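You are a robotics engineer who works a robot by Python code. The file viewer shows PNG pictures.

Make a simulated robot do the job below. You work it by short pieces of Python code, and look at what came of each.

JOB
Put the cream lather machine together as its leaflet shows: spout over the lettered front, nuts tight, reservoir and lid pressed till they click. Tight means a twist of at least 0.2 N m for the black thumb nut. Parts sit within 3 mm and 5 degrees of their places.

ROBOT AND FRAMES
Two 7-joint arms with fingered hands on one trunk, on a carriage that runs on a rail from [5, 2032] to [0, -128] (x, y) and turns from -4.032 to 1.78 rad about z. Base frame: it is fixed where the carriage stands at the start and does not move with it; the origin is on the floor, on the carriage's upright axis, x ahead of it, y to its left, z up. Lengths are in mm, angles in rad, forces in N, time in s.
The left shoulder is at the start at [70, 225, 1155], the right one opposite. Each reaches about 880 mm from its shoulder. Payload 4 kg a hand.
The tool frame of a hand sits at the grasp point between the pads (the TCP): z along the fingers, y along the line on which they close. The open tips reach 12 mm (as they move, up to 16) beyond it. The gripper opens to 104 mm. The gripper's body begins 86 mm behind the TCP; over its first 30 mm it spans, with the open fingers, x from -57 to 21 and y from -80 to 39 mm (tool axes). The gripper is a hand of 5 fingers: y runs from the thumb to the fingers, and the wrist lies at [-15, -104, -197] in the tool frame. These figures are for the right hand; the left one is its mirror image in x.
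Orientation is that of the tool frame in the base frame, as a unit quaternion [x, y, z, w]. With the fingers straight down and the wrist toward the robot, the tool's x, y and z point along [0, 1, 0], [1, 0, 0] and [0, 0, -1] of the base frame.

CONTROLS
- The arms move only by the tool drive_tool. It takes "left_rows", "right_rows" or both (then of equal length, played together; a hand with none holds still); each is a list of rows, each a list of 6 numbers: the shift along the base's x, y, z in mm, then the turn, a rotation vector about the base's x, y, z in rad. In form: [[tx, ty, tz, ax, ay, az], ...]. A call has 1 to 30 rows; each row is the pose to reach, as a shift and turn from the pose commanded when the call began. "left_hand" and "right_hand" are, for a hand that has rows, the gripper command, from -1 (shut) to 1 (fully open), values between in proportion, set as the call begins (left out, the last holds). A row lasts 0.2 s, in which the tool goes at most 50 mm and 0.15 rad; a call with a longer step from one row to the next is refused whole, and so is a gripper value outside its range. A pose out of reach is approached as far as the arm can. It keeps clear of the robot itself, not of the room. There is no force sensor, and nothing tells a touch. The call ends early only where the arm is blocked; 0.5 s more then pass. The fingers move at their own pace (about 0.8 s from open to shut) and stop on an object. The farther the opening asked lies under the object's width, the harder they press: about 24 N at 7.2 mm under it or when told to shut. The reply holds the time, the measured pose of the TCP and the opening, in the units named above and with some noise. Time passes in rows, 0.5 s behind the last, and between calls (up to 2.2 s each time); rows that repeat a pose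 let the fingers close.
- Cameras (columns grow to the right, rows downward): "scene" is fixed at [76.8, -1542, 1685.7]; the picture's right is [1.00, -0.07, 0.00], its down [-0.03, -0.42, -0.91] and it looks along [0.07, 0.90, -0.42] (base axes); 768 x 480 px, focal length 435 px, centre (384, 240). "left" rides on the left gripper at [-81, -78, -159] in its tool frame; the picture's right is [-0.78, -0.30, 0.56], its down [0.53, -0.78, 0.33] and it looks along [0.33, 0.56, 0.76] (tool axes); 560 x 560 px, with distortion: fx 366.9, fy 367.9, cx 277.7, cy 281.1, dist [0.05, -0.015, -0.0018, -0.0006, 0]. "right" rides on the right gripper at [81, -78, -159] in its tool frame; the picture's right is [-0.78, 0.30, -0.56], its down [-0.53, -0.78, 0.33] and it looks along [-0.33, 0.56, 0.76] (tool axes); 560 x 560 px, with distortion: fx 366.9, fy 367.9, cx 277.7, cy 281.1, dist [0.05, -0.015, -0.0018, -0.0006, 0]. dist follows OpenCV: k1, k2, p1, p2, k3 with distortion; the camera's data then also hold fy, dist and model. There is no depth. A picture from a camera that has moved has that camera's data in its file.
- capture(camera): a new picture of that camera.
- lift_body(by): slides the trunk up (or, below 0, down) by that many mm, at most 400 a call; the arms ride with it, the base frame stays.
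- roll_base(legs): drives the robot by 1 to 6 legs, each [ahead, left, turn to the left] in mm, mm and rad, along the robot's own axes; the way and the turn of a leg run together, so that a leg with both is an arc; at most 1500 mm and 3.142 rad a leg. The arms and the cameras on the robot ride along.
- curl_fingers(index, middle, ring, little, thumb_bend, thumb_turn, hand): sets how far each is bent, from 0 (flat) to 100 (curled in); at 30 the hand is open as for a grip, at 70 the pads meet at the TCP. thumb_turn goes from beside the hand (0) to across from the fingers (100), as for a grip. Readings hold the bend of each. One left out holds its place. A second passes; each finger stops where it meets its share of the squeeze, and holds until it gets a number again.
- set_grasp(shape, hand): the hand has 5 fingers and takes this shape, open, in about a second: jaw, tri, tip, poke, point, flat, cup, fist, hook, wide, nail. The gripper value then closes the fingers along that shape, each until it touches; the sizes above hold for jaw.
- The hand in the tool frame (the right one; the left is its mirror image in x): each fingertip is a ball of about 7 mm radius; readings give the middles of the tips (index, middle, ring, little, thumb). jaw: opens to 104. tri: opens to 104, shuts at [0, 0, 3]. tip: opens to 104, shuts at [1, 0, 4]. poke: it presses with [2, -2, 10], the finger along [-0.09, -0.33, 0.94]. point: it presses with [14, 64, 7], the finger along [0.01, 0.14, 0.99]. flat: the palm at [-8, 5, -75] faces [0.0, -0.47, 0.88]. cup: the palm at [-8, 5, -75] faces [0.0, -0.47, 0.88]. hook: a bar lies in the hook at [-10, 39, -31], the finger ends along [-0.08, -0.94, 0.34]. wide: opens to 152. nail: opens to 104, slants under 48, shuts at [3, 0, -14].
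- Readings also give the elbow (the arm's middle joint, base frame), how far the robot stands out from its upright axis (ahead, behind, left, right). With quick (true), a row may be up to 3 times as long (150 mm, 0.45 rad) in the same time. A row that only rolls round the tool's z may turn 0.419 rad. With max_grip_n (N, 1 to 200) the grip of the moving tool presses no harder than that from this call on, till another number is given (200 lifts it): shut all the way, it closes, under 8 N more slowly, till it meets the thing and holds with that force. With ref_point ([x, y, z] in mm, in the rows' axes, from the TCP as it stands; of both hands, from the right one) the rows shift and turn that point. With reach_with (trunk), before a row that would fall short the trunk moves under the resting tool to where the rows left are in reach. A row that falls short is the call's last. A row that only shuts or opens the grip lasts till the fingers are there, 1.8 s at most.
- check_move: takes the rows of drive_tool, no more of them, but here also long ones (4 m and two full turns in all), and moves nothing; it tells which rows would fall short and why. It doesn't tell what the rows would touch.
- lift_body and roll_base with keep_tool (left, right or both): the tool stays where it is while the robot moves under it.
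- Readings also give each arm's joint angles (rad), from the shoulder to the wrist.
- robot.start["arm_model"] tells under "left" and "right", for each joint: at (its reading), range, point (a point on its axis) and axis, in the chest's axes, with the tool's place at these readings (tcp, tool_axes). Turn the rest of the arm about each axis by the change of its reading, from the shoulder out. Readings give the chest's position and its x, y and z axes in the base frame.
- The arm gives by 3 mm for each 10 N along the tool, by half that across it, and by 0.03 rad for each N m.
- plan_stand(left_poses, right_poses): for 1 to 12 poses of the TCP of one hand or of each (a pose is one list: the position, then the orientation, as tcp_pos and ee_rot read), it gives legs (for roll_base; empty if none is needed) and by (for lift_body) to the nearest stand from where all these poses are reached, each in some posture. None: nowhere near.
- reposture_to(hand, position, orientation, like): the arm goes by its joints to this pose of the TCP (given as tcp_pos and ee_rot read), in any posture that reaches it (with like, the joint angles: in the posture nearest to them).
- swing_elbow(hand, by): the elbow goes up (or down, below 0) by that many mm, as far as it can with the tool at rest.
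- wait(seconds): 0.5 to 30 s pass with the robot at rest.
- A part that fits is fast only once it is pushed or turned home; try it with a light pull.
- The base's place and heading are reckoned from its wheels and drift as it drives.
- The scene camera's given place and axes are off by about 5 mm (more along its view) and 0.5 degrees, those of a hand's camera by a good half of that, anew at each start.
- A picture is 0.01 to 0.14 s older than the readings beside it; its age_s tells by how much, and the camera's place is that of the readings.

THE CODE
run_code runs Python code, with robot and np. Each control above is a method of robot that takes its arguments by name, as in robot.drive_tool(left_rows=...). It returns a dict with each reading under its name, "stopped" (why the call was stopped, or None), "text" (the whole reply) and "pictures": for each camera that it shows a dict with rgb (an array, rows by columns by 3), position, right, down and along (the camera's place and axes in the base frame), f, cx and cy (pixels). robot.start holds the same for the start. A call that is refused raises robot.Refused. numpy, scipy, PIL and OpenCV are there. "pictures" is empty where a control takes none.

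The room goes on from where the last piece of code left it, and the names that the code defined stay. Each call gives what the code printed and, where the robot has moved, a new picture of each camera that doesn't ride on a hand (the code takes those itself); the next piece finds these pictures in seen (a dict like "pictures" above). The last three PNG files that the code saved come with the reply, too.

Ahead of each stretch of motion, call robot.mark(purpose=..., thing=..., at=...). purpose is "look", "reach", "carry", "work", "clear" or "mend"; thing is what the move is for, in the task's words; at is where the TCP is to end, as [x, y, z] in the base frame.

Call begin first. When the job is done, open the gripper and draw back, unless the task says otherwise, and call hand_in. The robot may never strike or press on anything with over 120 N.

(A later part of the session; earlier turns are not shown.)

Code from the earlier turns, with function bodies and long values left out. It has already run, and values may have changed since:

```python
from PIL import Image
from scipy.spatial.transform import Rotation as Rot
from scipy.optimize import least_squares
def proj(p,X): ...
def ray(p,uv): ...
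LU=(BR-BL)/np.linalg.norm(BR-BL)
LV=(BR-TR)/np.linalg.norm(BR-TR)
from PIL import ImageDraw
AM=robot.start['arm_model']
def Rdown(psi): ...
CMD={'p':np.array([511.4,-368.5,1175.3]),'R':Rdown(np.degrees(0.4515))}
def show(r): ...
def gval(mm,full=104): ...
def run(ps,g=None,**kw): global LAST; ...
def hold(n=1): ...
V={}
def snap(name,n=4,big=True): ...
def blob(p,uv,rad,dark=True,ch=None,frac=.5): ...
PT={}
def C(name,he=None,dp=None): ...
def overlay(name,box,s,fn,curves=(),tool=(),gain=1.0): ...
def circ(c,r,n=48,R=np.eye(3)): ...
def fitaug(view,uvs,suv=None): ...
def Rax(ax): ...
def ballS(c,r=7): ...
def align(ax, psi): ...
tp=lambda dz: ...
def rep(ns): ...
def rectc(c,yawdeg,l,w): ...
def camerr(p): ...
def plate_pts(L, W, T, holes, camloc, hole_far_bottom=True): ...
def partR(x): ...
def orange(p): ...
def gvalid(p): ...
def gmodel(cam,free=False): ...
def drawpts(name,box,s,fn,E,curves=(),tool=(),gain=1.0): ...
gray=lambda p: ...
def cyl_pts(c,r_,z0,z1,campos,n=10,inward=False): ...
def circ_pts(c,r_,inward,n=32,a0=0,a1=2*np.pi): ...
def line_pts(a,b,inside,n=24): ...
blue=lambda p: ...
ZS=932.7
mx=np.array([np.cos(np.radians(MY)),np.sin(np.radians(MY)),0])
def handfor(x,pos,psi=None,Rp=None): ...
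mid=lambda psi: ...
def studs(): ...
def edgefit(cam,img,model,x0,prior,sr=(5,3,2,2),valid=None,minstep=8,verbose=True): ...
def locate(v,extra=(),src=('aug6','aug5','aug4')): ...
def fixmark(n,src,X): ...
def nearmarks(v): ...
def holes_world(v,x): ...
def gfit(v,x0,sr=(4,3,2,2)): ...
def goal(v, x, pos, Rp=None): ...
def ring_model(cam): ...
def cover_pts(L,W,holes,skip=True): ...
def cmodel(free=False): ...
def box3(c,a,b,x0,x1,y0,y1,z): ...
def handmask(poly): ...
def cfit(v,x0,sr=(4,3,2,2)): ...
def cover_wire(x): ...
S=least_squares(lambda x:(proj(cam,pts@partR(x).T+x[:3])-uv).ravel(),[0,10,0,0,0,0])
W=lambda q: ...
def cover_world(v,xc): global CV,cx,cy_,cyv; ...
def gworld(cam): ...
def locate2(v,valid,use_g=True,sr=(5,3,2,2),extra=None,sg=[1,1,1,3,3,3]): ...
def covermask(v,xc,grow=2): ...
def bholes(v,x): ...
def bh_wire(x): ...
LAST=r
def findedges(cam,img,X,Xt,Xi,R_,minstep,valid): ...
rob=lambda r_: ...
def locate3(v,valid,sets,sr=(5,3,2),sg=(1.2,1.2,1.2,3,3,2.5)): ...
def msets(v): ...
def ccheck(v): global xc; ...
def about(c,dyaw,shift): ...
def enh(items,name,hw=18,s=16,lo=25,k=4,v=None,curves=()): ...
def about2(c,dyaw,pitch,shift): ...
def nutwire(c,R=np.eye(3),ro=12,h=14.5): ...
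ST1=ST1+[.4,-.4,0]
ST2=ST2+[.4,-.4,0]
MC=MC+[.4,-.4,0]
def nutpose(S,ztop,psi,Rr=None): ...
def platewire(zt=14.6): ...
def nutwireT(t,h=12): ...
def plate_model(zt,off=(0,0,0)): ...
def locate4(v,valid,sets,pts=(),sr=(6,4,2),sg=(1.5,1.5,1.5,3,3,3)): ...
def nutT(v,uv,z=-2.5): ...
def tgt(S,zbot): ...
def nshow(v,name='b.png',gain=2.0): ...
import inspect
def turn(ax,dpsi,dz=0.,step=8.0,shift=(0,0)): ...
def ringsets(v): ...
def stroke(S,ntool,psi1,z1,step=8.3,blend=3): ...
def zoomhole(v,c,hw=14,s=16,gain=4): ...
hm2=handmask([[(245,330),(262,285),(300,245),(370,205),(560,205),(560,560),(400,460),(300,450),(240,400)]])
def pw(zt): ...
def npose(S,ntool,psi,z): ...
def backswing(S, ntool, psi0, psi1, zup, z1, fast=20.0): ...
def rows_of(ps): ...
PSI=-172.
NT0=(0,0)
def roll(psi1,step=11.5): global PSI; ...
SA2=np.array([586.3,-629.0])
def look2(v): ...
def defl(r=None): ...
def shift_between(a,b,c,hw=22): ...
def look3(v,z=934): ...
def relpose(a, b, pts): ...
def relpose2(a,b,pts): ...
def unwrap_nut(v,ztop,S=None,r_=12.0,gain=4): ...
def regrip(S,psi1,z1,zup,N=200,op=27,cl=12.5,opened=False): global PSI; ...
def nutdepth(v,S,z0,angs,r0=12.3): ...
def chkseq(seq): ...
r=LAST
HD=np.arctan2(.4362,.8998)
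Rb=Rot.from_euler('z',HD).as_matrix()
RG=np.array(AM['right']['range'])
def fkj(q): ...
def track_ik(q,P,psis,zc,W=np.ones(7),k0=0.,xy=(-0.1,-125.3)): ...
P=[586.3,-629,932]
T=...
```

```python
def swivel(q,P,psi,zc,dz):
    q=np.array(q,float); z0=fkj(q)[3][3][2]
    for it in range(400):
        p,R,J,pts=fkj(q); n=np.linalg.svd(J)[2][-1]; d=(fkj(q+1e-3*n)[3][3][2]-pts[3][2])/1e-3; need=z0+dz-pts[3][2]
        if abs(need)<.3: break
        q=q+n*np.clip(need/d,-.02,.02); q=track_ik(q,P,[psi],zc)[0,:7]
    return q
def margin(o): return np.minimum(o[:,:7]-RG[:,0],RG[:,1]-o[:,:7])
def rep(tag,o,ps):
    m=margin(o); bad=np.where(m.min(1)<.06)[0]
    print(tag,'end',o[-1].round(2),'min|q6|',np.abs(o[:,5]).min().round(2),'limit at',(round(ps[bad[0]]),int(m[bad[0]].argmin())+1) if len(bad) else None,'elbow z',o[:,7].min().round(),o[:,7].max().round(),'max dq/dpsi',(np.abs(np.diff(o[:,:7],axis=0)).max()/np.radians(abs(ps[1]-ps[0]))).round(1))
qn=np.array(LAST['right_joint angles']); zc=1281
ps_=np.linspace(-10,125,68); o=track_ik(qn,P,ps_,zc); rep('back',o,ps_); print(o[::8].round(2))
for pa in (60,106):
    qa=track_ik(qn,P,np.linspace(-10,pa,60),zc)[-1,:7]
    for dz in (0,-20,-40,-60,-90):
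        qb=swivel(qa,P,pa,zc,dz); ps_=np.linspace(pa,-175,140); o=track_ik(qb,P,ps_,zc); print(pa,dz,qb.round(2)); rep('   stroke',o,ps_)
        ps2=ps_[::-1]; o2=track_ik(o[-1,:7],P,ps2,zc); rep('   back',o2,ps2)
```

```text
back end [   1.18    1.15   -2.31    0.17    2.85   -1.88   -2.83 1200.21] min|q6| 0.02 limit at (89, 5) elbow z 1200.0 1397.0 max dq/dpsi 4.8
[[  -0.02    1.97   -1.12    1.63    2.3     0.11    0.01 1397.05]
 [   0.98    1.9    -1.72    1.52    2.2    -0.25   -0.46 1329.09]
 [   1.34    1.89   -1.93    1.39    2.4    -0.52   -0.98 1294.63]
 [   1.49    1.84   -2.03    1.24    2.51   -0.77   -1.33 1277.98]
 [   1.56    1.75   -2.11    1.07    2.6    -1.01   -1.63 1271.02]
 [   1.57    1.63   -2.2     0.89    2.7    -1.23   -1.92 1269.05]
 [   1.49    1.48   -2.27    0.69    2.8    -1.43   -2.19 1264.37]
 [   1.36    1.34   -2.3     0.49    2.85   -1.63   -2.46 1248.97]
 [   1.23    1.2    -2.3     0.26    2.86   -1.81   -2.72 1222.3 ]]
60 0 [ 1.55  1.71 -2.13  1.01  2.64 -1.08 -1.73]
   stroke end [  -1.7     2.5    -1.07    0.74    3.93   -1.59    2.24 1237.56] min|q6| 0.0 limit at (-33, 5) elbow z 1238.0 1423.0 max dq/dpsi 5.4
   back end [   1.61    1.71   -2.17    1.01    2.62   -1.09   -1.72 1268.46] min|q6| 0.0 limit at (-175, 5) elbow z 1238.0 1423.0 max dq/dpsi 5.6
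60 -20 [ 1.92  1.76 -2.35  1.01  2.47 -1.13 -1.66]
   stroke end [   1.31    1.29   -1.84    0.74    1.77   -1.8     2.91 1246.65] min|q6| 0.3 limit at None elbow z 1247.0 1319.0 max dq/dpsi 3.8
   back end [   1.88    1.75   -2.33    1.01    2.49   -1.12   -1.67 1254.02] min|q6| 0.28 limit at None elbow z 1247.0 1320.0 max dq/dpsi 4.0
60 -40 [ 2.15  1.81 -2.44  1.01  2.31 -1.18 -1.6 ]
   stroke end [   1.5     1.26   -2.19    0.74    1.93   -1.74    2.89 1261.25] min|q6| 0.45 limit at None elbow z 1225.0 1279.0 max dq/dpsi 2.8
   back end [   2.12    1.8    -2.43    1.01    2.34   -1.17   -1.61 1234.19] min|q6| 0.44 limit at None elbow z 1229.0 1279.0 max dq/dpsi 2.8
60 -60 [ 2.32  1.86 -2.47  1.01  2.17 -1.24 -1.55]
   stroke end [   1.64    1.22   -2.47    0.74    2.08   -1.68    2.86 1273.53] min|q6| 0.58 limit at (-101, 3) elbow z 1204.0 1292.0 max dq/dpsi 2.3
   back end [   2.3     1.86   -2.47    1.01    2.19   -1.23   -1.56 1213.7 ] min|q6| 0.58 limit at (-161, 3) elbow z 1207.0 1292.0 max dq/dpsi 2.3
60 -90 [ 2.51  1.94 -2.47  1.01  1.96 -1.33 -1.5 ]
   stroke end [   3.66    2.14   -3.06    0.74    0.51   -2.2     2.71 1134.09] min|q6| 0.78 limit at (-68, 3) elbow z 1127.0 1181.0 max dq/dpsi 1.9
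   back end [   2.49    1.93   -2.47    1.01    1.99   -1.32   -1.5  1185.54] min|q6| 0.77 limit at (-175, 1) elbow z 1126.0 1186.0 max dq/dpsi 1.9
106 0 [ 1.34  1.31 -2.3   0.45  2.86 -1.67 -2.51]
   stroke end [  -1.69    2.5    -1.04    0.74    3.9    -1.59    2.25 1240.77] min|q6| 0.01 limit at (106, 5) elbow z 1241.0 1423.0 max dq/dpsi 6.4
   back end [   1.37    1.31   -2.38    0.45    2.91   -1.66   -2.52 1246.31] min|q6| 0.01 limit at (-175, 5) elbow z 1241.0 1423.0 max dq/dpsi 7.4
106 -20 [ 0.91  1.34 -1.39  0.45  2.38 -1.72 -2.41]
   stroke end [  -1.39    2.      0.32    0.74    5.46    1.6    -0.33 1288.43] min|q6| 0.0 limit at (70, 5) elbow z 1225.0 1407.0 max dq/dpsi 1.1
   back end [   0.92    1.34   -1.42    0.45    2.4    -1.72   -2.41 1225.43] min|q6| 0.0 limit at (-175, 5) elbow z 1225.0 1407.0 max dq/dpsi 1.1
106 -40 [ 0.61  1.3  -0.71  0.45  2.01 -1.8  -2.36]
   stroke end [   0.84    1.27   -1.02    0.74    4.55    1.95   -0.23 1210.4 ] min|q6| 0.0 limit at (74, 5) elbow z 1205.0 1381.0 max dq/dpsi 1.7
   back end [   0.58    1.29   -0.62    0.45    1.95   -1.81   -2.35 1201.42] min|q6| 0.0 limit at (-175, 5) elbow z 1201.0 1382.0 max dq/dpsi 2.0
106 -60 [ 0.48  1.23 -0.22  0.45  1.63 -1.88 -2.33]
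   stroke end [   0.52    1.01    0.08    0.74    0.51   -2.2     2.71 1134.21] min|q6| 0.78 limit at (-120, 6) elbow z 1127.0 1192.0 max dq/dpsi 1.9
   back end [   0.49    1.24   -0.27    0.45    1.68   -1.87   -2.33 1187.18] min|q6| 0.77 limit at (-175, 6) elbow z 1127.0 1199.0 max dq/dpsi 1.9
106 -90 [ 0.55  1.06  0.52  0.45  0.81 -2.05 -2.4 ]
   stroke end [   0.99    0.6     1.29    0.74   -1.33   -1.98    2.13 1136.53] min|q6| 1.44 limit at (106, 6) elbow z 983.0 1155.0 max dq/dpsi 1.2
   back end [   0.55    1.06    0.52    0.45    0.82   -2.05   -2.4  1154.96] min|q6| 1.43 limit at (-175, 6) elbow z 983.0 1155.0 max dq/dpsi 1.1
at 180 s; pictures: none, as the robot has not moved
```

```python
qa=track_ik(qn,P,np.linspace(-10,60,60),zc)[-1,:7]
P1=[600.5,-558.4,934]
for dz in (-20,-30,-40):
    q=swivel(qa,P,60,zc,dz); print('dz',dz)
    for cyc in range(2):
        ps_=np.linspace(60 if cyc==0 else 115,-175,140); o=track_ik(q,P,ps_,zc); rep('  stroke',o,ps_)
        ps2=np.linspace(-175,115,140); o2=track_ik(o[-1,:7],P,ps2,zc); rep('  back',o2,ps2); q=o2[-1,:7]
print('ST1')
for zc1 in (1281,1230,1330):
  qz=track_ik(qa,P,[60]*5,zc1)[-1,:7]
  for u in np.linspace(0,1,12): qz=track_ik(qz,np.array(P)*(1-u)+np.array(P1)*u,[60],zc1)[-1,:7]
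  print(zc1,qz.round(2),fkj(qz)[3][3][2]+zc1)
  for dz in (-20,-40,-60,-80,-110):
    q=swivel(qz,P1,60,zc1,dz)
    ps_=np.linspace(60,-185,120); o=track_ik(q,P1,ps_,zc1); rep(' %d stroke'%dz,o,ps_)
    ps2=np.linspace(60,140,40); o2=track_ik(q,P1,ps2,zc1); rep('     back',o2,ps2)
```

```text
dz -20
  stroke end [   1.31    1.29   -1.84    0.74    1.77   -1.8     2.91 1246.65] min|q6| 0.3 limit at None elbow z 1247.0 1319.0 max dq/dpsi 3.8
  back end [   1.33    1.21   -2.58    0.32    3.06   -1.76   -2.69 1233.26] min|q6| 0.28 limit at (75, 3) elbow z 1233.0 1320.0 max dq/dpsi 4.0
  stroke end [   1.3     1.29   -1.83    0.74    1.77   -1.8     2.91 1246.28] min|q6| 0.29 limit at (115, 5) elbow z 1233.0 1319.0 max dq/dpsi 3.9
  back end [   1.33    1.21   -2.57    0.32    3.06   -1.76   -2.69 1233.21] min|q6| 0.28 limit at (75, 3) elbow z 1233.0 1321.0 max dq/dpsi 4.0
dz -30
  stroke end [   1.42    1.28   -2.03    0.74    1.85   -1.77    2.9  1254.57] min|q6| 0.38 limit at None elbow z 1236.0 1298.0 max dq/dpsi 3.2
  back end [   1.35    1.2    -2.69    0.32    3.16   -1.76   -2.71 1234.2 ] min|q6| 0.37 limit at (69, 3) elbow z 1234.0 1299.0 max dq/dpsi 3.3
  stroke end [   1.44    1.28   -2.06    0.74    1.87   -1.76    2.9  1256.03] min|q6| 0.39 limit at (115, 5) elbow z 1233.0 1294.0 max dq/dpsi 3.1
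  back end [   1.35    1.19   -2.71    0.32    3.18   -1.76   -2.71 1234.34] min|q6| 0.38 limit at (67, 3) elbow z 1234.0 1295.0 max dq/dpsi 3.2
dz -40
  stroke end [   1.5     1.26   -2.19    0.74    1.93   -1.74    2.89 1261.25] min|q6| 0.45 limit at None elbow z 1225.0 1279.0 max dq/dpsi 2.8
  back end [   1.36    1.19   -2.79    0.32    3.24   -1.76   -2.72 1234.76] min|q6| 0.44 limit at (65, 3) elbow z 1229.0 1282.0 max dq/dpsi 3.9
  stroke end [   1.51    1.26   -2.2     0.74    1.93   -1.74    2.89 1261.71] min|q6| 0.45 limit at (115, 5) elbow z 1224.0 1282.0 max dq/dpsi 5.8
  back end [   1.36    1.18   -2.8     0.32    3.24   -1.76   -2.72 1234.79] min|q6| 0.45 limit at (65, 3) elbow z 1229.0 1283.0 max dq/dpsi 4.2
ST1
1281 [ 1.53  1.73 -2.03  1.25  2.49 -0.93 -1.52] 1273.2896434248853
 -20 stroke end [   1.44    1.24   -2.      0.83    1.97   -1.79    3.2  1256.45] min|q6| 0.42 limit at (-158, 7) elbow z 1252.0 1288.0 max dq/dpsi 3.0
     back end [   1.62    1.21   -2.5     0.69    2.58   -1.67   -2.77 1271.81] min|q6| 0.98 limit at None elbow z 1253.0 1277.0 max dq/dpsi 1.1
 -40 stroke end [   1.59    1.21   -2.27    0.83    2.1    -1.74    3.17 1270.39] min|q6| 0.53 limit at (-160, 7) elbow z 1230.0 1289.0 max dq/dpsi 2.5
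     back end [   1.7     1.16   -2.72    0.69    2.73   -1.65   -2.82 1280.47] min|q6| 1.03 limit at (72, 3) elbow z 1233.0 1289.0 max dq/dpsi 1.4
 -60 stroke end [   1.69    1.17   -2.49    0.83    2.21   -1.69    3.14 1281.8 ] min|q6| 0.62 limit at (-59, 3) elbow z 1209.0 1307.0 max dq/dpsi 2.2
     back end [   3.72    2.02   -3.41    0.69    1.38   -2.07   -2.59 1163.85] min|q6| 1.09 limit at (66, 3) elbow z 1149.0 1266.0 max dq/dpsi 23.6
 -80 stroke end [   3.7     2.2    -3.09    0.83    0.67   -2.29    3.06 1121.72] min|q6| 0.73 limit at (-45, 3) elbow z 1119.0 1201.0 max dq/dpsi 2.0
     back end [   3.77    1.97   -3.61    0.69    1.55   -2.01   -2.59 1178.1 ] min|q6| 1.16 limit at (64, 3) elbow z 1178.0 1218.0 max dq/dpsi 2.1
 -110 stroke end [   3.76    2.37   -2.72    0.83    0.09   -2.36    2.82 1096.79] min|q6| 0.88 limit at (-39, 3) elbow z 1073.0 1163.0 max dq/dpsi 1.7
     back end [   3.75    1.99   -3.53    0.69    1.49   -2.03   -2.59 1172.61] min|q6| 1.26 limit at (62, 3) elbow z 1163.0 1185.0 max dq/dpsi 1.3
1230 [ 1.55  1.79 -1.87  1.32  2.32 -1.04 -1.37] 1225.2108928347816
 -20 stroke end [   1.5     1.31   -1.84    0.92    1.85   -1.93    3.26 1216.71] min|q6| 0.61 limit at (-156, 7) elbow z 1204.0 1234.0 max dq/dpsi 2.2
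     back end [   1.71    1.32   -2.24    0.79    2.31   -1.79   -2.63 1231.38] min|q6| 1.09 limit at None elbow z 1205.0 1231.0 max dq/dpsi 1.1
 -40 stroke end [   1.67    1.29   -2.12    0.92    1.95   -1.88    3.24 1230.92] min|q6| 0.73 limit at (-156, 7) elbow z 1181.0 1237.0 max dq/dpsi 2.0
     back end [   1.83    1.29   -2.47    0.79    2.41   -1.76   -2.66 1242.33] min|q6| 1.15 limit at None elbow z 1185.0 1242.0 max dq/dpsi 1.1
 -60 stroke end [   1.82    1.26   -2.37    0.92    2.05   -1.83    3.22 1244.6 ] min|q6| 0.83 limit at (-158, 7) elbow z 1157.0 1253.0 max dq/dpsi 1.8
     back end [   1.92    1.25   -2.66    0.79    2.52   -1.73   -2.7  1252.42] min|q6| 1.21 limit at (89, 3) elbow z 1165.0 1252.0 max dq/dpsi 1.2
 -80 stroke end [   1.93    1.21   -2.61    0.92    2.17   -1.77    3.19 1259.35] min|q6| 0.93 limit at (-70, 3) elbow z 1129.0 1274.0 max dq/dpsi 1.6
     back end [   1.97    1.21   -2.82    0.79    2.62   -1.7    -2.74 1261.22] min|q6| 1.28 limit at (81, 3) elbow z 1145.0 1261.0 max dq/dpsi 1.9
 -110 stroke end [   3.77    2.29   -2.82    0.92    0.26   -2.48    2.89 1063.04] min|q6| 1.08 limit at (-55, 3) elbow z 1054.0 1115.0 max dq/dpsi 1.5
     back end [   3.76    1.92   -3.52    0.79    1.55   -2.1    -2.5  1141.99] min|q6| 1.38 limit at (76, 3) elbow z 1115.0 1171.0 max dq/dpsi 2.1
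1330 [ 1.58  1.63 -2.28  1.16  2.73 -0.84 -1.72] 1316.7387456454996
 -20 stroke end [   1.36    1.14   -2.15    0.7     2.13   -1.68    3.11 1286.32] min|q6| 0.24 limit at (60, 3) elbow z 1286.0 1335.0 max dq/dpsi 4.7
     back end [   1.44    1.05   -2.79    0.52    3.     -1.63   -2.94 1288.26] min|q6| 0.89 limit at (60, 3) elbow z 1288.0 1331.0 max dq/dpsi 2.8
 -40 stroke end [   1.43    1.11   -2.32    0.7     2.24   -1.64    3.09 1293.6 ] min|q6| 0.3 limit at (60, 3) elbow z 1274.0 1336.0 max dq/dpsi 3.9
     back end [   3.84    2.04   -3.76    0.52    1.55   -1.92   -2.7  1213.97] min|q6| 0.94 limit at (60, 3) elbow z 1214.0 1282.0 max dq/dpsi 2.5
 -60 stroke end [   1.49    1.08   -2.48    0.7     2.35   -1.61    3.06 1300.25] min|q6| 0.36 limit at (60, 3) elbow z 1257.0 1355.0 max dq/dpsi 3.3
     back end [   3.82    2.05   -3.72    0.52    1.51   -1.93   -2.7  1211.64] min|q6| 0.99 limit at (60, 3) elbow z 1211.0 1257.0 max dq/dpsi 1.6
 -80 stroke end [   3.72    2.29   -3.      0.7     0.47   -2.19    2.96 1154.17] min|q6| 0.46 limit at (60, 3) elbow z 1140.0 1278.0 max dq/dpsi 2.8
     back end [   3.81    2.06   -3.67    0.52    1.47   -1.94   -2.7  1209.34] min|q6| 1.05 limit at (60, 3) elbow z 1208.0 1237.0 max dq/dpsi 1.4
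 -110 stroke end [   3.77    2.42   -2.68    0.7     0.01   -2.22    2.8  1140.01] min|q6| 0.65 limit at (60, 3) elbow z 1099.0 1223.0 max dq/dpsi 2.1
     back end [   3.8     2.07   -3.6     0.52    1.41   -1.95   -2.7  1205.63] min|q6| 1.15 limit at (60, 3) elbow z 1202.0 1209.0 max dq/dpsi 1.1
at 180 s; pictures: none, as the robot has not moved
```

```python
def lower(q,P,psi,z0,z1):
    for z in np.linspace(z0,z1,40): q=track_ik(q,P,[psi],z)[0,:7]
    return q
for z1 in (1240,1220,1200):
    q=lower(qn,P,-10,1281,z1); print('here',z1,q.round(2))
    ps_=np.linspace(-10,-175,90); rep('   on',track_ik(q,P,ps_,z1),ps_)
for pa in (60,100):
  qa=track_ik(qn,P,np.linspace(-10,pa,60),1281)[-1,:7]
  for z1 in (1240,1220,1200):
    q=lower(qa,P,pa,1281,z1); print('at',pa,z1,q.round(2))
    ps_=np.linspace(pa,-180,130); o=track_ik(q,P,ps_,z1); rep('   stroke',o,ps_)
    ps2=np.linspace(-180,130,140); o2=track_ik(o[-1,:7],P,ps2,z1); rep('   back',o2,ps2)
```

```text
here 1240 [ 0.08  2.06 -1.16  1.68  2.28  0.03  0.02]
   on end [  -1.58    2.52   -1.11    0.82    3.86   -1.61    2.2  1228.14] min|q6| 0.01 limit at (-34, 5) elbow z 1228.0 1415.0 max dq/dpsi 2.5
here 1220 [ 0.13  2.1  -1.17  1.69  2.28 -0.01  0.02]
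   on end [  -1.52    2.53   -1.11    0.85    3.8    -1.61    2.2  1225.58] min|q6| 0.0 limit at (-38, 5) elbow z 1226.0 1410.0 max dq/dpsi 2.3
here 1200 [ 0.18  2.14 -1.18  1.71  2.28 -0.05  0.02]
   on end [  -1.45    2.53   -1.12    0.87    3.75   -1.61    2.19 1222.63] min|q6| 0.01 limit at (-40, 5) elbow z 1223.0 1405.0 max dq/dpsi 2.2
at 60 1240 [ 1.55  1.77 -1.95  1.07  2.47 -1.16 -1.6 ]
   stroke end [   1.01    1.33   -1.19    0.77    1.51   -2.01    2.99 1193.36] min|q6| 0.22 limit at (-161, 6) elbow z 1193.0 1339.0 max dq/dpsi 4.6
   back end [   1.41    1.28   -2.09    0.42    2.42   -1.88   -2.76 1211.94] min|q6| 0.18 limit at (-180, 6) elbow z 1193.0 1343.0 max dq/dpsi 5.2
at 60 1220 [ 1.55  1.8  -1.87  1.09  2.4  -1.2  -1.55]
   stroke end [   1.06    1.35   -1.19    0.8     1.49   -2.05    3.   1180.85] min|q6| 0.34 limit at (-150, 6) elbow z 1181.0 1311.0 max dq/dpsi 3.3
   back end [   1.46    1.32   -1.99    0.47    2.3    -1.91   -2.71 1200.94] min|q6| 0.32 limit at (-180, 6) elbow z 1181.0 1313.0 max dq/dpsi 3.5
at 60 1200 [ 1.55  1.81 -1.8   1.11  2.35 -1.24 -1.5 ]
   stroke end [   1.09    1.37   -1.17    0.82    1.47   -2.1     3.01 1166.66] min|q6| 0.44 limit at (-141, 6) elbow z 1167.0 1285.0 max dq/dpsi 2.8
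   back end [   1.5     1.36   -1.89    0.51    2.19   -1.95   -2.66 1186.94] min|q6| 0.42 limit at (-180, 6) elbow z 1167.0 1287.0 max dq/dpsi 2.8
at 100 1240 [ 1.63  1.46 -2.27  0.64  2.61 -1.63 -2.29]
   stroke end [   1.27    1.34   -1.6     0.77    1.66   -1.94    2.99 1210.6 ] min|q6| 0.41 limit at (-176, 7) elbow z 1211.0 1289.0 max dq/dpsi 2.9
   back end [   1.49    1.27   -2.29    0.42    2.54   -1.86   -2.79 1216.73] min|q6| 0.4 limit at (-180, 7) elbow z 1211.0 1290.0 max dq/dpsi 3.0
at 100 1220 [ 1.73  1.49 -2.23  0.67  2.5  -1.67 -2.23]
   stroke end [   1.4     1.36   -1.71    0.8     1.67   -1.97    3.   1201.8 ] min|q6| 0.57 limit at (-169, 6) elbow z 1193.0 1246.0 max dq/dpsi 2.4
   back end [   1.59    1.3    -2.27    0.47    2.45   -1.88   -2.74 1208.88] min|q6| 0.56 limit at (-180, 7) elbow z 1196.0 1247.0 max dq/dpsi 2.4
at 100 1200 [ 1.81  1.52 -2.19  0.7   2.4  -1.71 -2.18]
   stroke end [   1.51    1.38   -1.78    0.82    1.67   -2.01    3.01 1190.66] min|q6| 0.71 limit at (-152, 6) elbow z 1166.0 1205.0 max dq/dpsi 2.0
   back end [   1.68    1.33   -2.24    0.51    2.36   -1.91   -2.7  1197.56] min|q6| 0.7 limit at (-180, 7) elbow z 1169.0 1205.0 max dq/dpsi 2.0
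at 180 s; pictures: none, as the robot has not moved
```

```python
ps=backswing(SA2,NT0,PSI,100,949,931.3)[:-3]
ps[-1]=npose(SA2,NT0,100,949)
t=robot.check_move(right_rows=rows_of(ps))['text']; assert 'every row' in t,t
robot.mark(purpose="reach",thing="black thumb nut, new hold for the next turn",at=[586.3,-629.0,931.3])
r=run(ps,g=gval(27)); PSI=100.
r=robot.lift_body(by=-41,keep_tool='right'); LAST=r; print(r['text'][:200]); show(r)
chkseq([(-17.7,100),(-17.7,-172)])
q=np.array(r['right_joint angles']); ps_=np.linspace(100,-180,130); rep('stroke',track_ik(q,P,ps_,r['chest position'][2]),ps_)
snap('t15',8,False)
overlay('t15',(210,290,330,410),8,'b.png',[circ(np.r_[ST2[:2],ZS],3),circ(np.r_[ST2[:2],933.8],12.3)],[],gain=2.2)
```

```text
t 183.8 stop None tcp [ 585.8 -627.   951.1] err [-0.5  2.   2.1] rot err mrad [5.8  2.52 3.71] yaw 100.2 open 27.3
  tips [[9.1, 19.7, 3.8], [-8.6, 21.4, 3.6], [-25.7, -7.3, -55.6], [-36.2, -7.6, -61.7], [-0.7, -21.4, 3.4]] q [1.436, 1.414, -2.19, 0.583, 2.71, -1.613, -2.354] elbow [367.2, -568.9, 1261.4] chest z 1280.5
t: 185.1
left_tcp_pos: [586.0, 151.2, 1214.3]
left_ee_rot: [0.531, 0.847, 0.0, 0.0]
left_opening: 103.8
left_shape: jaw
left_bend: [30.0, 30.0, 30.0, 30.0, 30.0, 97.0]
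left_fingertips: [[-5.1, 57.8, 3
t 185.1 stop None tcp [ 585.3 -628.1  949.3] err [-1.   0.9  0.3] rot err mrad [3.81 2.34 1.72] yaw 100.1 open 27.3
  tips [[9.1, 19.7, 3.8], [-8.6, 21.4, 3.6], [-25.7, -7.3, -55.6], [-36.2, -7.6, -61.7], [-0.7, -21.4, 3.4]] q [1.71, 1.487, -2.236, 0.668, 2.524, -1.665, -2.244] elbow [347.8, -584.3, 1235.1] chest z 1241.1
[(-17.7, 100), (-17.7, -172)] [100, 61, 22, -17, -55, -94, -133, -172] 
    every row is in reach
stroke end [   1.27    1.34   -1.59    0.77    1.66   -1.94    2.99 1211.1 ] min|q6| 0.41 limit at (-176, 7) elbow z 1211.0 1291.0 max dq/dpsi 3.0
at 185 s; pictures: scene, b.png
```

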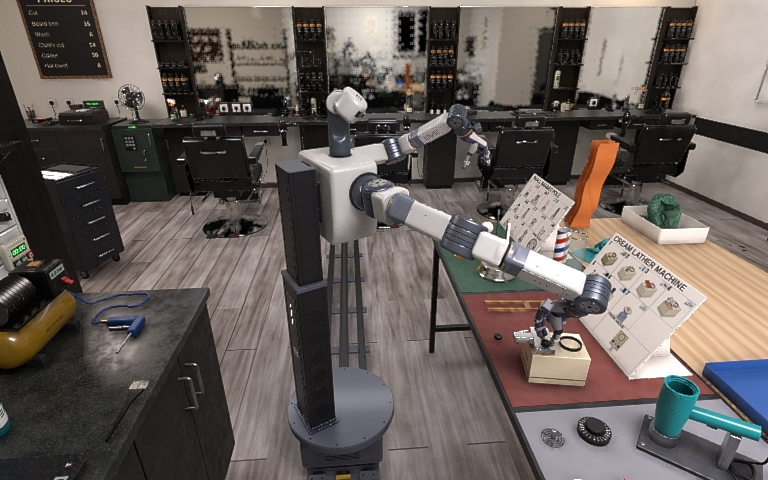

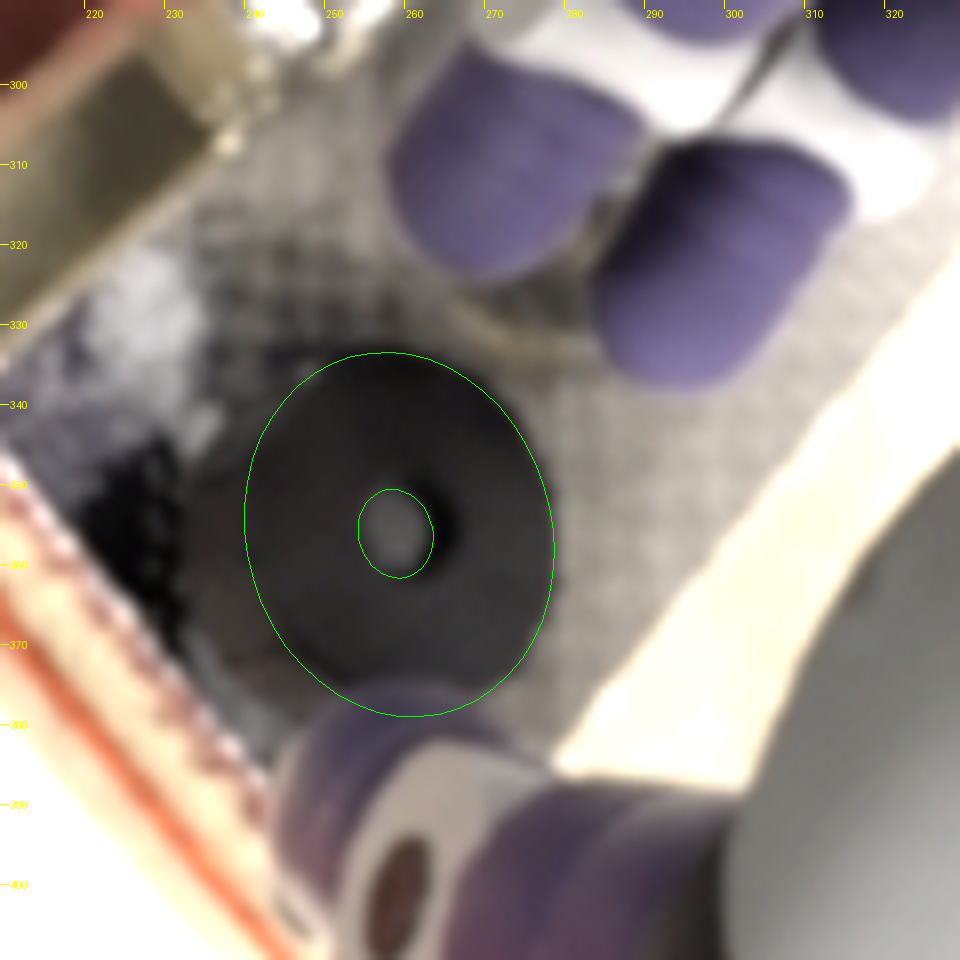

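```python
r=run([npose(SA2,NT0,100,z) for z in (941,934,931.3)])
r=run(hold(2),g=gval(12.5))
r=roll(-10); print('defl',defl())
look2('t16'); nutdepth('t16',ST2[:2],933.5,[(235,285)])
Image.fromarray(np.vstack([unwrap_nut(v,z) for v,z in(('t13',933.8),('t16',933.5))])).save('a.png')
```

```text
t 186.1 stop None tcp [ 585.7 -626.9  932.7] err [-0.6  2.1  1.4] rot err mrad [5.8  2.52 1.72] yaw 100.1 open 27.2
  tips [[9.1, 19.7, 3.8], [-8.0, 19.6, 3.0], [-25.7, -7.3, -55.6], [-36.2, -7.6, -61.7], [-0.7, -21.4, 3.4]] q [1.635, 1.466, -2.243, 0.646, 2.59, -1.642, -2.281] elbow [354.1, -576.1, 1230.0] chest z 1237.1
t 187.7 stop None tcp [ 585.3 -628.2  931.6] err [-1.   0.8  0.3] rot err mrad [5.8  2.52 1.72] yaw 100.1 open 17.4
  tips [[7.6, 13.8, 2.0], [-8.1, 14.3, 2.6], [-25.0, -7.0, -62.1], [-36.9, -7.5, -69.1], [0.2, -15.9, 1.9]] q [1.635, 1.466, -2.244, 0.646, 2.59, -1.641, -2.283] elbow [354.1, -576.1, 1230.0] chest z 1237.1
t 190.4 stop None tcp [ 585.4 -628.2  931.9] err [-0.9  0.8  0.6] rot err mrad [ 3.86 -4.6   6.02] yaw -9.7 open 16.1
  tips [[10.5, 13.4, 2.3], [-9.4, 11.8, 2.2], [-24.8, -4.2, -66.6], [-36.7, -5.1, -70.5], [-7.6, -15.3, 1.6]] q [1.004, 1.991, -1.607, 1.682, 1.37, -0.389, 0.567] elbow [207.5, -627.5, 1303.2] chest z 1234.2
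defl 8.149999999999999
t16 dp [ 0.6  -0.85 -0.32  2.59  0.26  3.22] pose-cmd [ 0.24 -0.53 -0.08] [ 4.52 -2.04  6.23] n [74] rms 0.24 [[0.5, 0.0]]
t16 stud [ 586.47 -628.88] nut top [933.85] 17
at 190 s; pictures: scene, b.png, a.png
```

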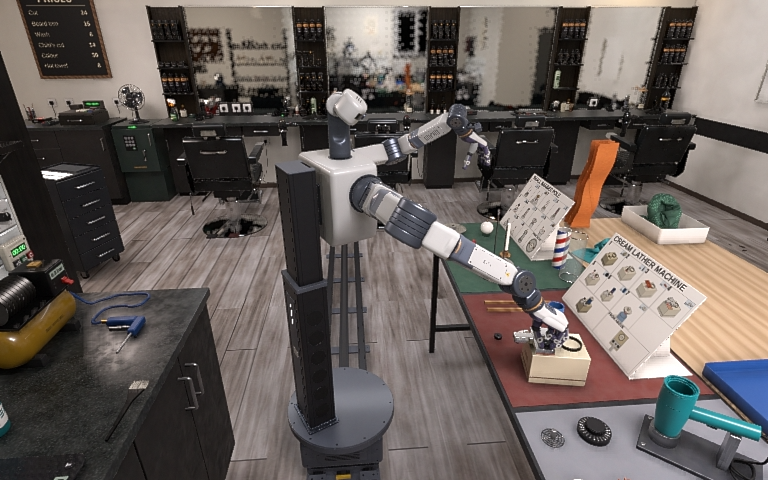

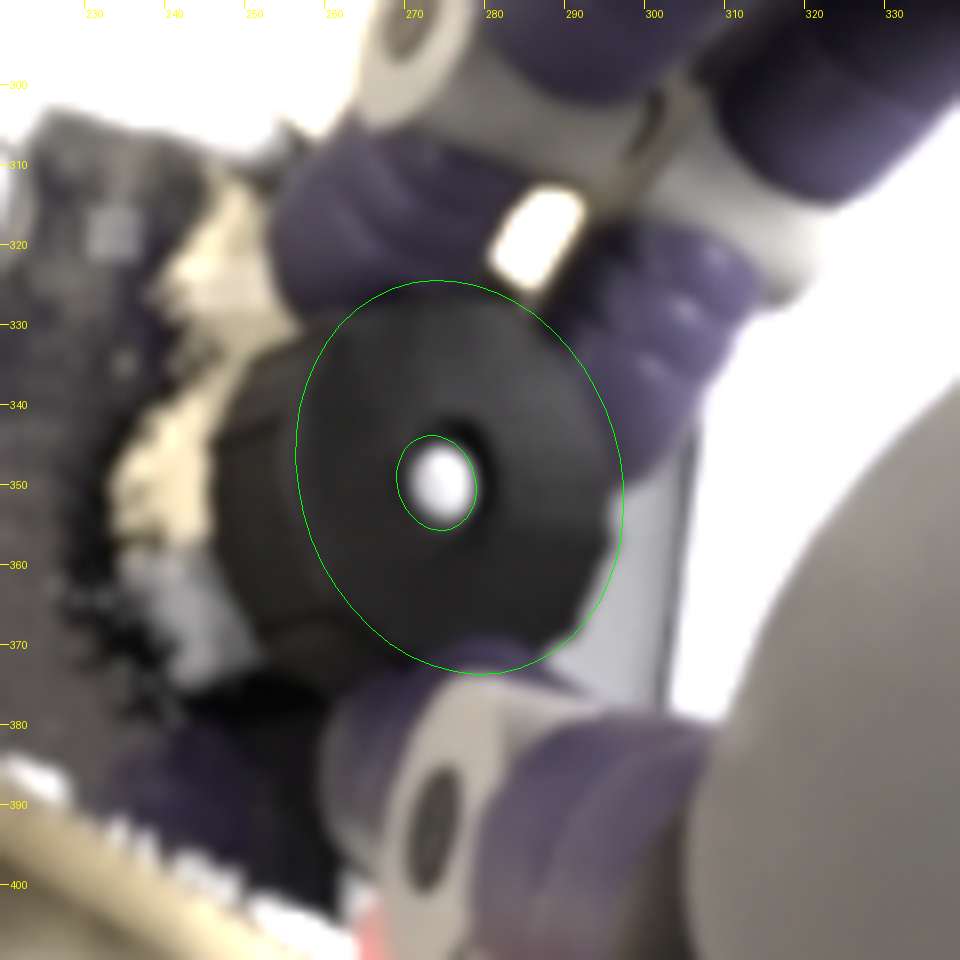

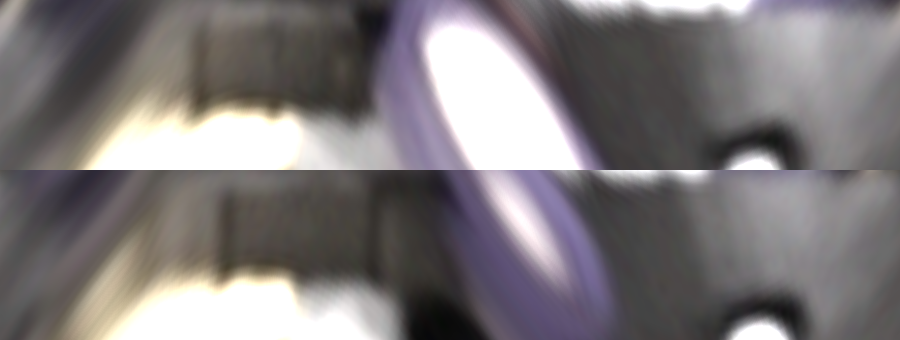

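```python
robot.mark(purpose="reach",thing="first black thumb nut, fresh hold to tighten it",at=[float(x) for x in CMD['p']])
r=run(hold(1),g=gval(27))
snap('t17',12,False)
def leafz(v,uv):
    c=C(v); d=ray(c,uv); n=np.cross(LU,LV); P0=PT['Lfin']; return (c['position']+d*((P0-c['position'])@n)/(d@n))[2]
def autopts(v,cands):
    return [(c,leafz(v,c) if z=='L' else z) for c,z in cands]
cand=[((52,105),820),((62,135),809),((202,35),'L'),((178,57),'L'),((200,74),'L'),((184,88),'L'),((305,76),'L'),((262,150),'L'),((66,22),'L'),((197,142),902.3),((225,188),908),((282,215),908),((245,262),906),((140,228),919.8),((146,271),931),((82,455),925),((135,485),925),((365,490),812),((478,178),840),((330,80),825),((530,195),985),((44,335),880)]
relpose2('t16','t17',autopts('t16',cand))
im=Image.fromarray(V['t16']['rgb']).resize((1120,1120),Image.BICUBIC); d=ImageDraw.Draw(im)
for c,z in cand: d.rectangle([2*c[0]-32,2*c[1]-32,2*c[0]+32,2*c[1]+32],outline=(0,255,0))
im.save('a.png')
locate4('t17',hm2,ringsets('t17'),pts=[(np.r_[ST1[:2],ZS][None],blob(V['t17'],proj(C('t17'),np.r_[ST1[:2],ZS][None])[0],7,dark=False),.4)])
Image.fromarray(np.vstack([unwrap_nut(v,z) for v,z in(('t13',933.8),('t16',933.7),('t17',933.7))])).save('b.png')
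```

```text
t 191.6 stop None tcp [ 587.8 -629.   931.6] err [1.5 0.  0.3] rot err mrad [ 2.82 -0.25  0.38] yaw -10.0 open 27.9
  tips [[10.0, 18.3, 2.5], [-9.9, 18.9, 2.7], [-24.8, -4.2, -66.6], [-36.7, -5.1, -70.5], [-7.0, -20.4, 1.3]] q [1.004, 1.986, -1.606, 1.681, 1.358, -0.398, 0.585] elbow [209.2, -630.4, 1300.0] chest z 1234.4
move [ 1.18  1.39 -0.54 -2.25  4.18 -5.63] sd [0.04 0.03 0.08 0.23 0.25 0.16] n 22 res [[0.02, 0.05], [0.19, -0.09], [-0.05, 0.05], [-0.01, 0.02], [-0.07, -0.07], [-0.0, 0.03], [-0.02, 0.06], [-0.01, -0.06], [0.04, -0.01], [-0.29, 0.09], [-0.05, -0.21], [0.09, 0.18], [0.18, -0.25], [0.15, 0.18], [-0.09, 0.02], [-0.09, 0.29], [0.17, -0.15], [0.05, -0.13], [-0.01, 0.18], [-0.59, -0.57], [0.19, 0.19], [-0.25, -0.71]]
t17 dp [ 0.89  0.87 -0.84  1.91  1.02  0.74] pose-cmd [ 1.49  0.87 -0.72] [3.32 0.9  0.94] n [83] rms 0.25 [[0.3, -0.2]]
at 192 s; pictures: scene, a.png, b.png
```

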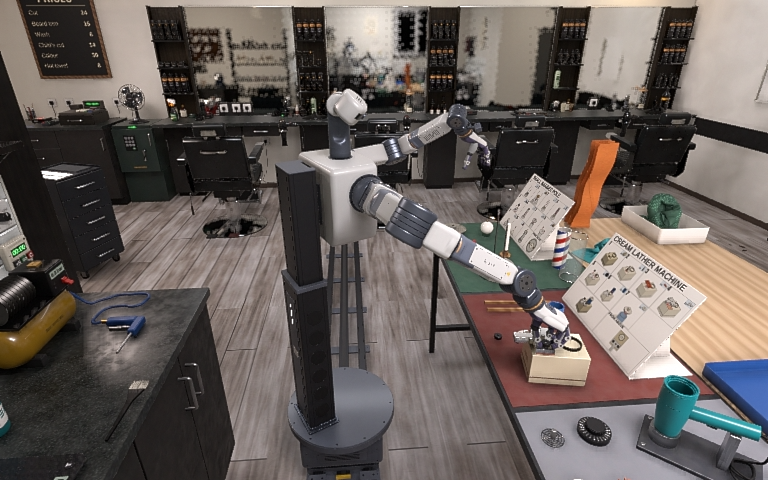

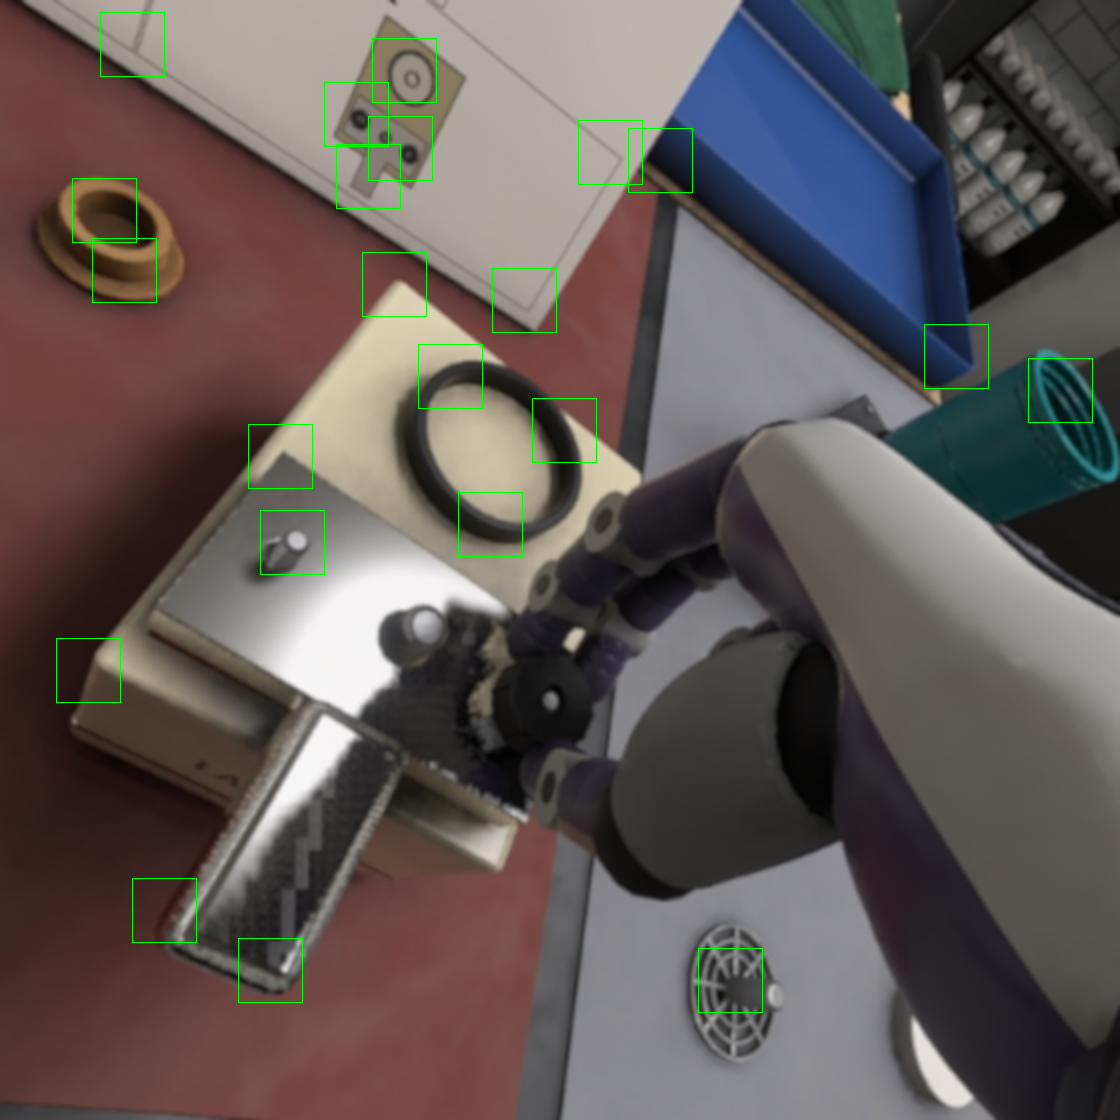

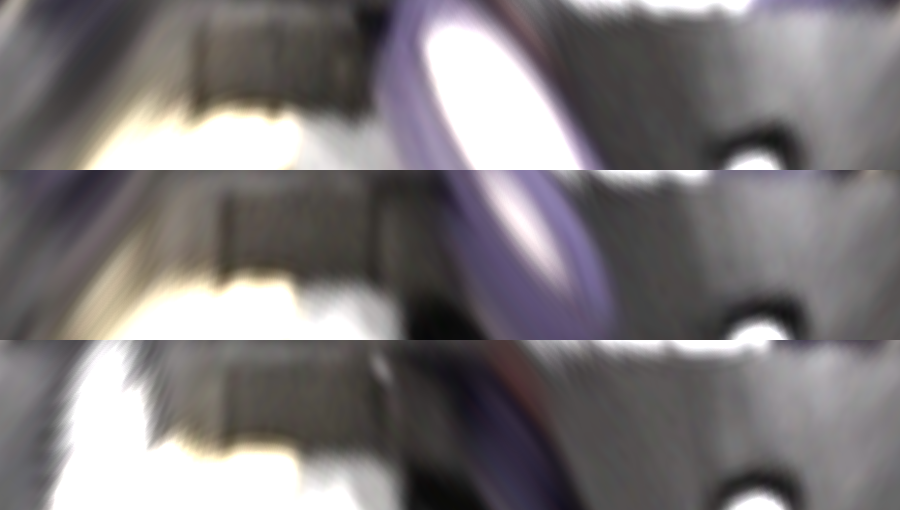

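```python
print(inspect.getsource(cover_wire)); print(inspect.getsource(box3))
def plate_edges(x,which):
    cx,cy,a,hx,hy,zt=x; ex=Rot.from_euler('z',a,degrees=True).apply(mx); ey=np.cross([0,0,1],ex); c=np.array([cx,cy,zt]); X=[];T=[];I=[]
    for side,t0,t1 in which:
        for t in np.linspace(t0,t1,12):
            if side=='back': p=c+hx*ex+t*ey; tn=ey; nn=ex
            if side=='front': p=c-hx*ex+t*ey; tn=ey; nn=-ex
            if side=='left': p=c+hy*ey+t*ex; tn=ex; nn=ey
            if side=='right': p=c-hy*ey+t*ex; tn=ex; nn=-ey
            X.append(p);T.append(p+.3*tn);I.append(p-.5*nn)
    return np.array(X),np.array(T),np.array(I)
W2=[('back',5,46),('left',-20,20),('front',18,46)]; W3=[('back',-46,44),('right',-2,22),('left',-8,20)]
views=[('t2',W2),('t5',W2),('t9',W2),('t13',W2),('t17',W2),('t3',W3),('t6',W3),('t12',W3)]
x=np.array([MC[0],MC[1],0,25,50,920.])
for R_ in (3,2,1.5):
    D=[]
    for v,W in views:
        X,Xt,Xi=plate_edges(x,W); ok,E,n=findedges(C(v),V[v]['rgb'].astype(float),X,Xt,Xi,R_,10,None); D.append((v,W,ok,E,n))
    f=lambda y:np.concatenate([((proj(C(v),plate_edges(y,W)[0])-E)*n).sum(1)[ok]/.4 for v,W,ok,E,n in D])
    S=least_squares(f,x,loss='soft_l1'); x=S.x
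print(x,np.sqrt(np.diag(np.linalg.inv(S.jac.T@S.jac))),.4*np.sqrt(np.mean(S.fun**2)))
PL=x
def plwire(x,dz=0):
    cx,cy,a,hx,hy,zt=x; ex=Rot.from_euler('z',a,degrees=True).apply(mx); ey=np.cross([0,0,1],ex); return box3(np.array([cx,cy,zt+dz]),ex,ey,-hx,hx,-hy,hy,0)
overlay('t17',(60,215,300,425),4.5,'a.png',[plwire(x)],[],gain=1.2)
overlay('t12',(190,300,400,530),4.5,'b.png',[plwire(x),plwire(x,-12),plwire(x,MC[2]-x[5])],[],gain=1.3)
```

```text
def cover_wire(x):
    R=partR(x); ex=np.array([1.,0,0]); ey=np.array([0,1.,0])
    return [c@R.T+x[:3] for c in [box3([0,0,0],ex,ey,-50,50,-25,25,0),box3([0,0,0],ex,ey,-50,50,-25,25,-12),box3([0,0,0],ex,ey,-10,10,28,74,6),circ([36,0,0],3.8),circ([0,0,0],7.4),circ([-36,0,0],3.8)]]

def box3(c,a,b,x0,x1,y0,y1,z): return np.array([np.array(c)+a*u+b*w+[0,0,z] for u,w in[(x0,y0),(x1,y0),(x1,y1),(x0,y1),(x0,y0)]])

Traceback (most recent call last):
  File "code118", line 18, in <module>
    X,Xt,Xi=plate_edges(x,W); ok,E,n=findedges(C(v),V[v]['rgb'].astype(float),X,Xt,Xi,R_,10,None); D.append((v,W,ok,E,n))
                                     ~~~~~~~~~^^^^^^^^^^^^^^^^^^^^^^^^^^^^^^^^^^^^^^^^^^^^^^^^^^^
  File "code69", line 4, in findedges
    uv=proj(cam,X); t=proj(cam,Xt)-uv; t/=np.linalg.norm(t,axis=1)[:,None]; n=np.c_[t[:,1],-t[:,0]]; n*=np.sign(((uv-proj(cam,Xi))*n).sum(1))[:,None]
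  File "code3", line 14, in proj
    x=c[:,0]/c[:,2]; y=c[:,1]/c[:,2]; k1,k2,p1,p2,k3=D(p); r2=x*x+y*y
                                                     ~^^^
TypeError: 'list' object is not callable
at 192 s; pictures: none, as the robot has not moved
```

```python
import linecache,re
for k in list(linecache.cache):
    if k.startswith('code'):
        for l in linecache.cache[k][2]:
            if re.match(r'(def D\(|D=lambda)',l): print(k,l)
D=lambda p: p.get('dist') if p.get('dist') is not None else [0,0,0,0,0]
print(V['t17'].keys(), D(V['t17']))
def platefit(views,x):
    for R_ in (3,2,1.5):
        DD=[]
        for v,W in views:
            X,Xt,Xi=plate_edges(x,W); ok,E,n=findedges(C(v),V[v]['rgb'].astype(float),X,Xt,Xi,R_,10,None); DD.append((v,W,ok,E,n))
        f=lambda y:np.concatenate([((proj(C(v),plate_edges(y,W)[0])-E)*n).sum(1)[ok]/.4 for v,W,ok,E,n in DD])
        S=least_squares(f,x,loss='soft_l1'); x=S.x
    print(x,np.sqrt(np.diag(np.linalg.inv(S.jac.T@S.jac))),.4*np.sqrt(np.mean(S.fun**2))); return x
PL=platefit(views,np.array([MC[0],MC[1],0,25,50,920.]))
def plwire(x,dz=0):
    cx,cy,a,hx,hy,zt=x; ex=Rot.from_euler('z',a,degrees=True).apply(mx); ey=np.cross([0,0,1],ex); return box3(np.array([cx,cy,zt+dz]),ex,ey,-hx,hx,-hy,hy,0)
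overlay('t17',(60,215,300,425),4.5,'a.png',[plwire(PL),plwire(PL,-12)],[],gain=1.2)
overlay('t12',(190,300,400,530),4.5,'b.png',[plwire(PL),plwire(PL,-12),plwire(PL,MC[2]-PL[5])],[],gain=1.3)
```

```text
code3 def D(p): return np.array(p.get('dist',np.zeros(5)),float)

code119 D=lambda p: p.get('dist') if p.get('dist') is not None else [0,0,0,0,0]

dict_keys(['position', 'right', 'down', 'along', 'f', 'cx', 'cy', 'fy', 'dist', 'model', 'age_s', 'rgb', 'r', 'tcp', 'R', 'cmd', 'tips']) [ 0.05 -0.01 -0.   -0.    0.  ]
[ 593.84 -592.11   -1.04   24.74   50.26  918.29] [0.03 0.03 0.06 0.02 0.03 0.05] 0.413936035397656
at 192 s; pictures: a.png, b.png
```

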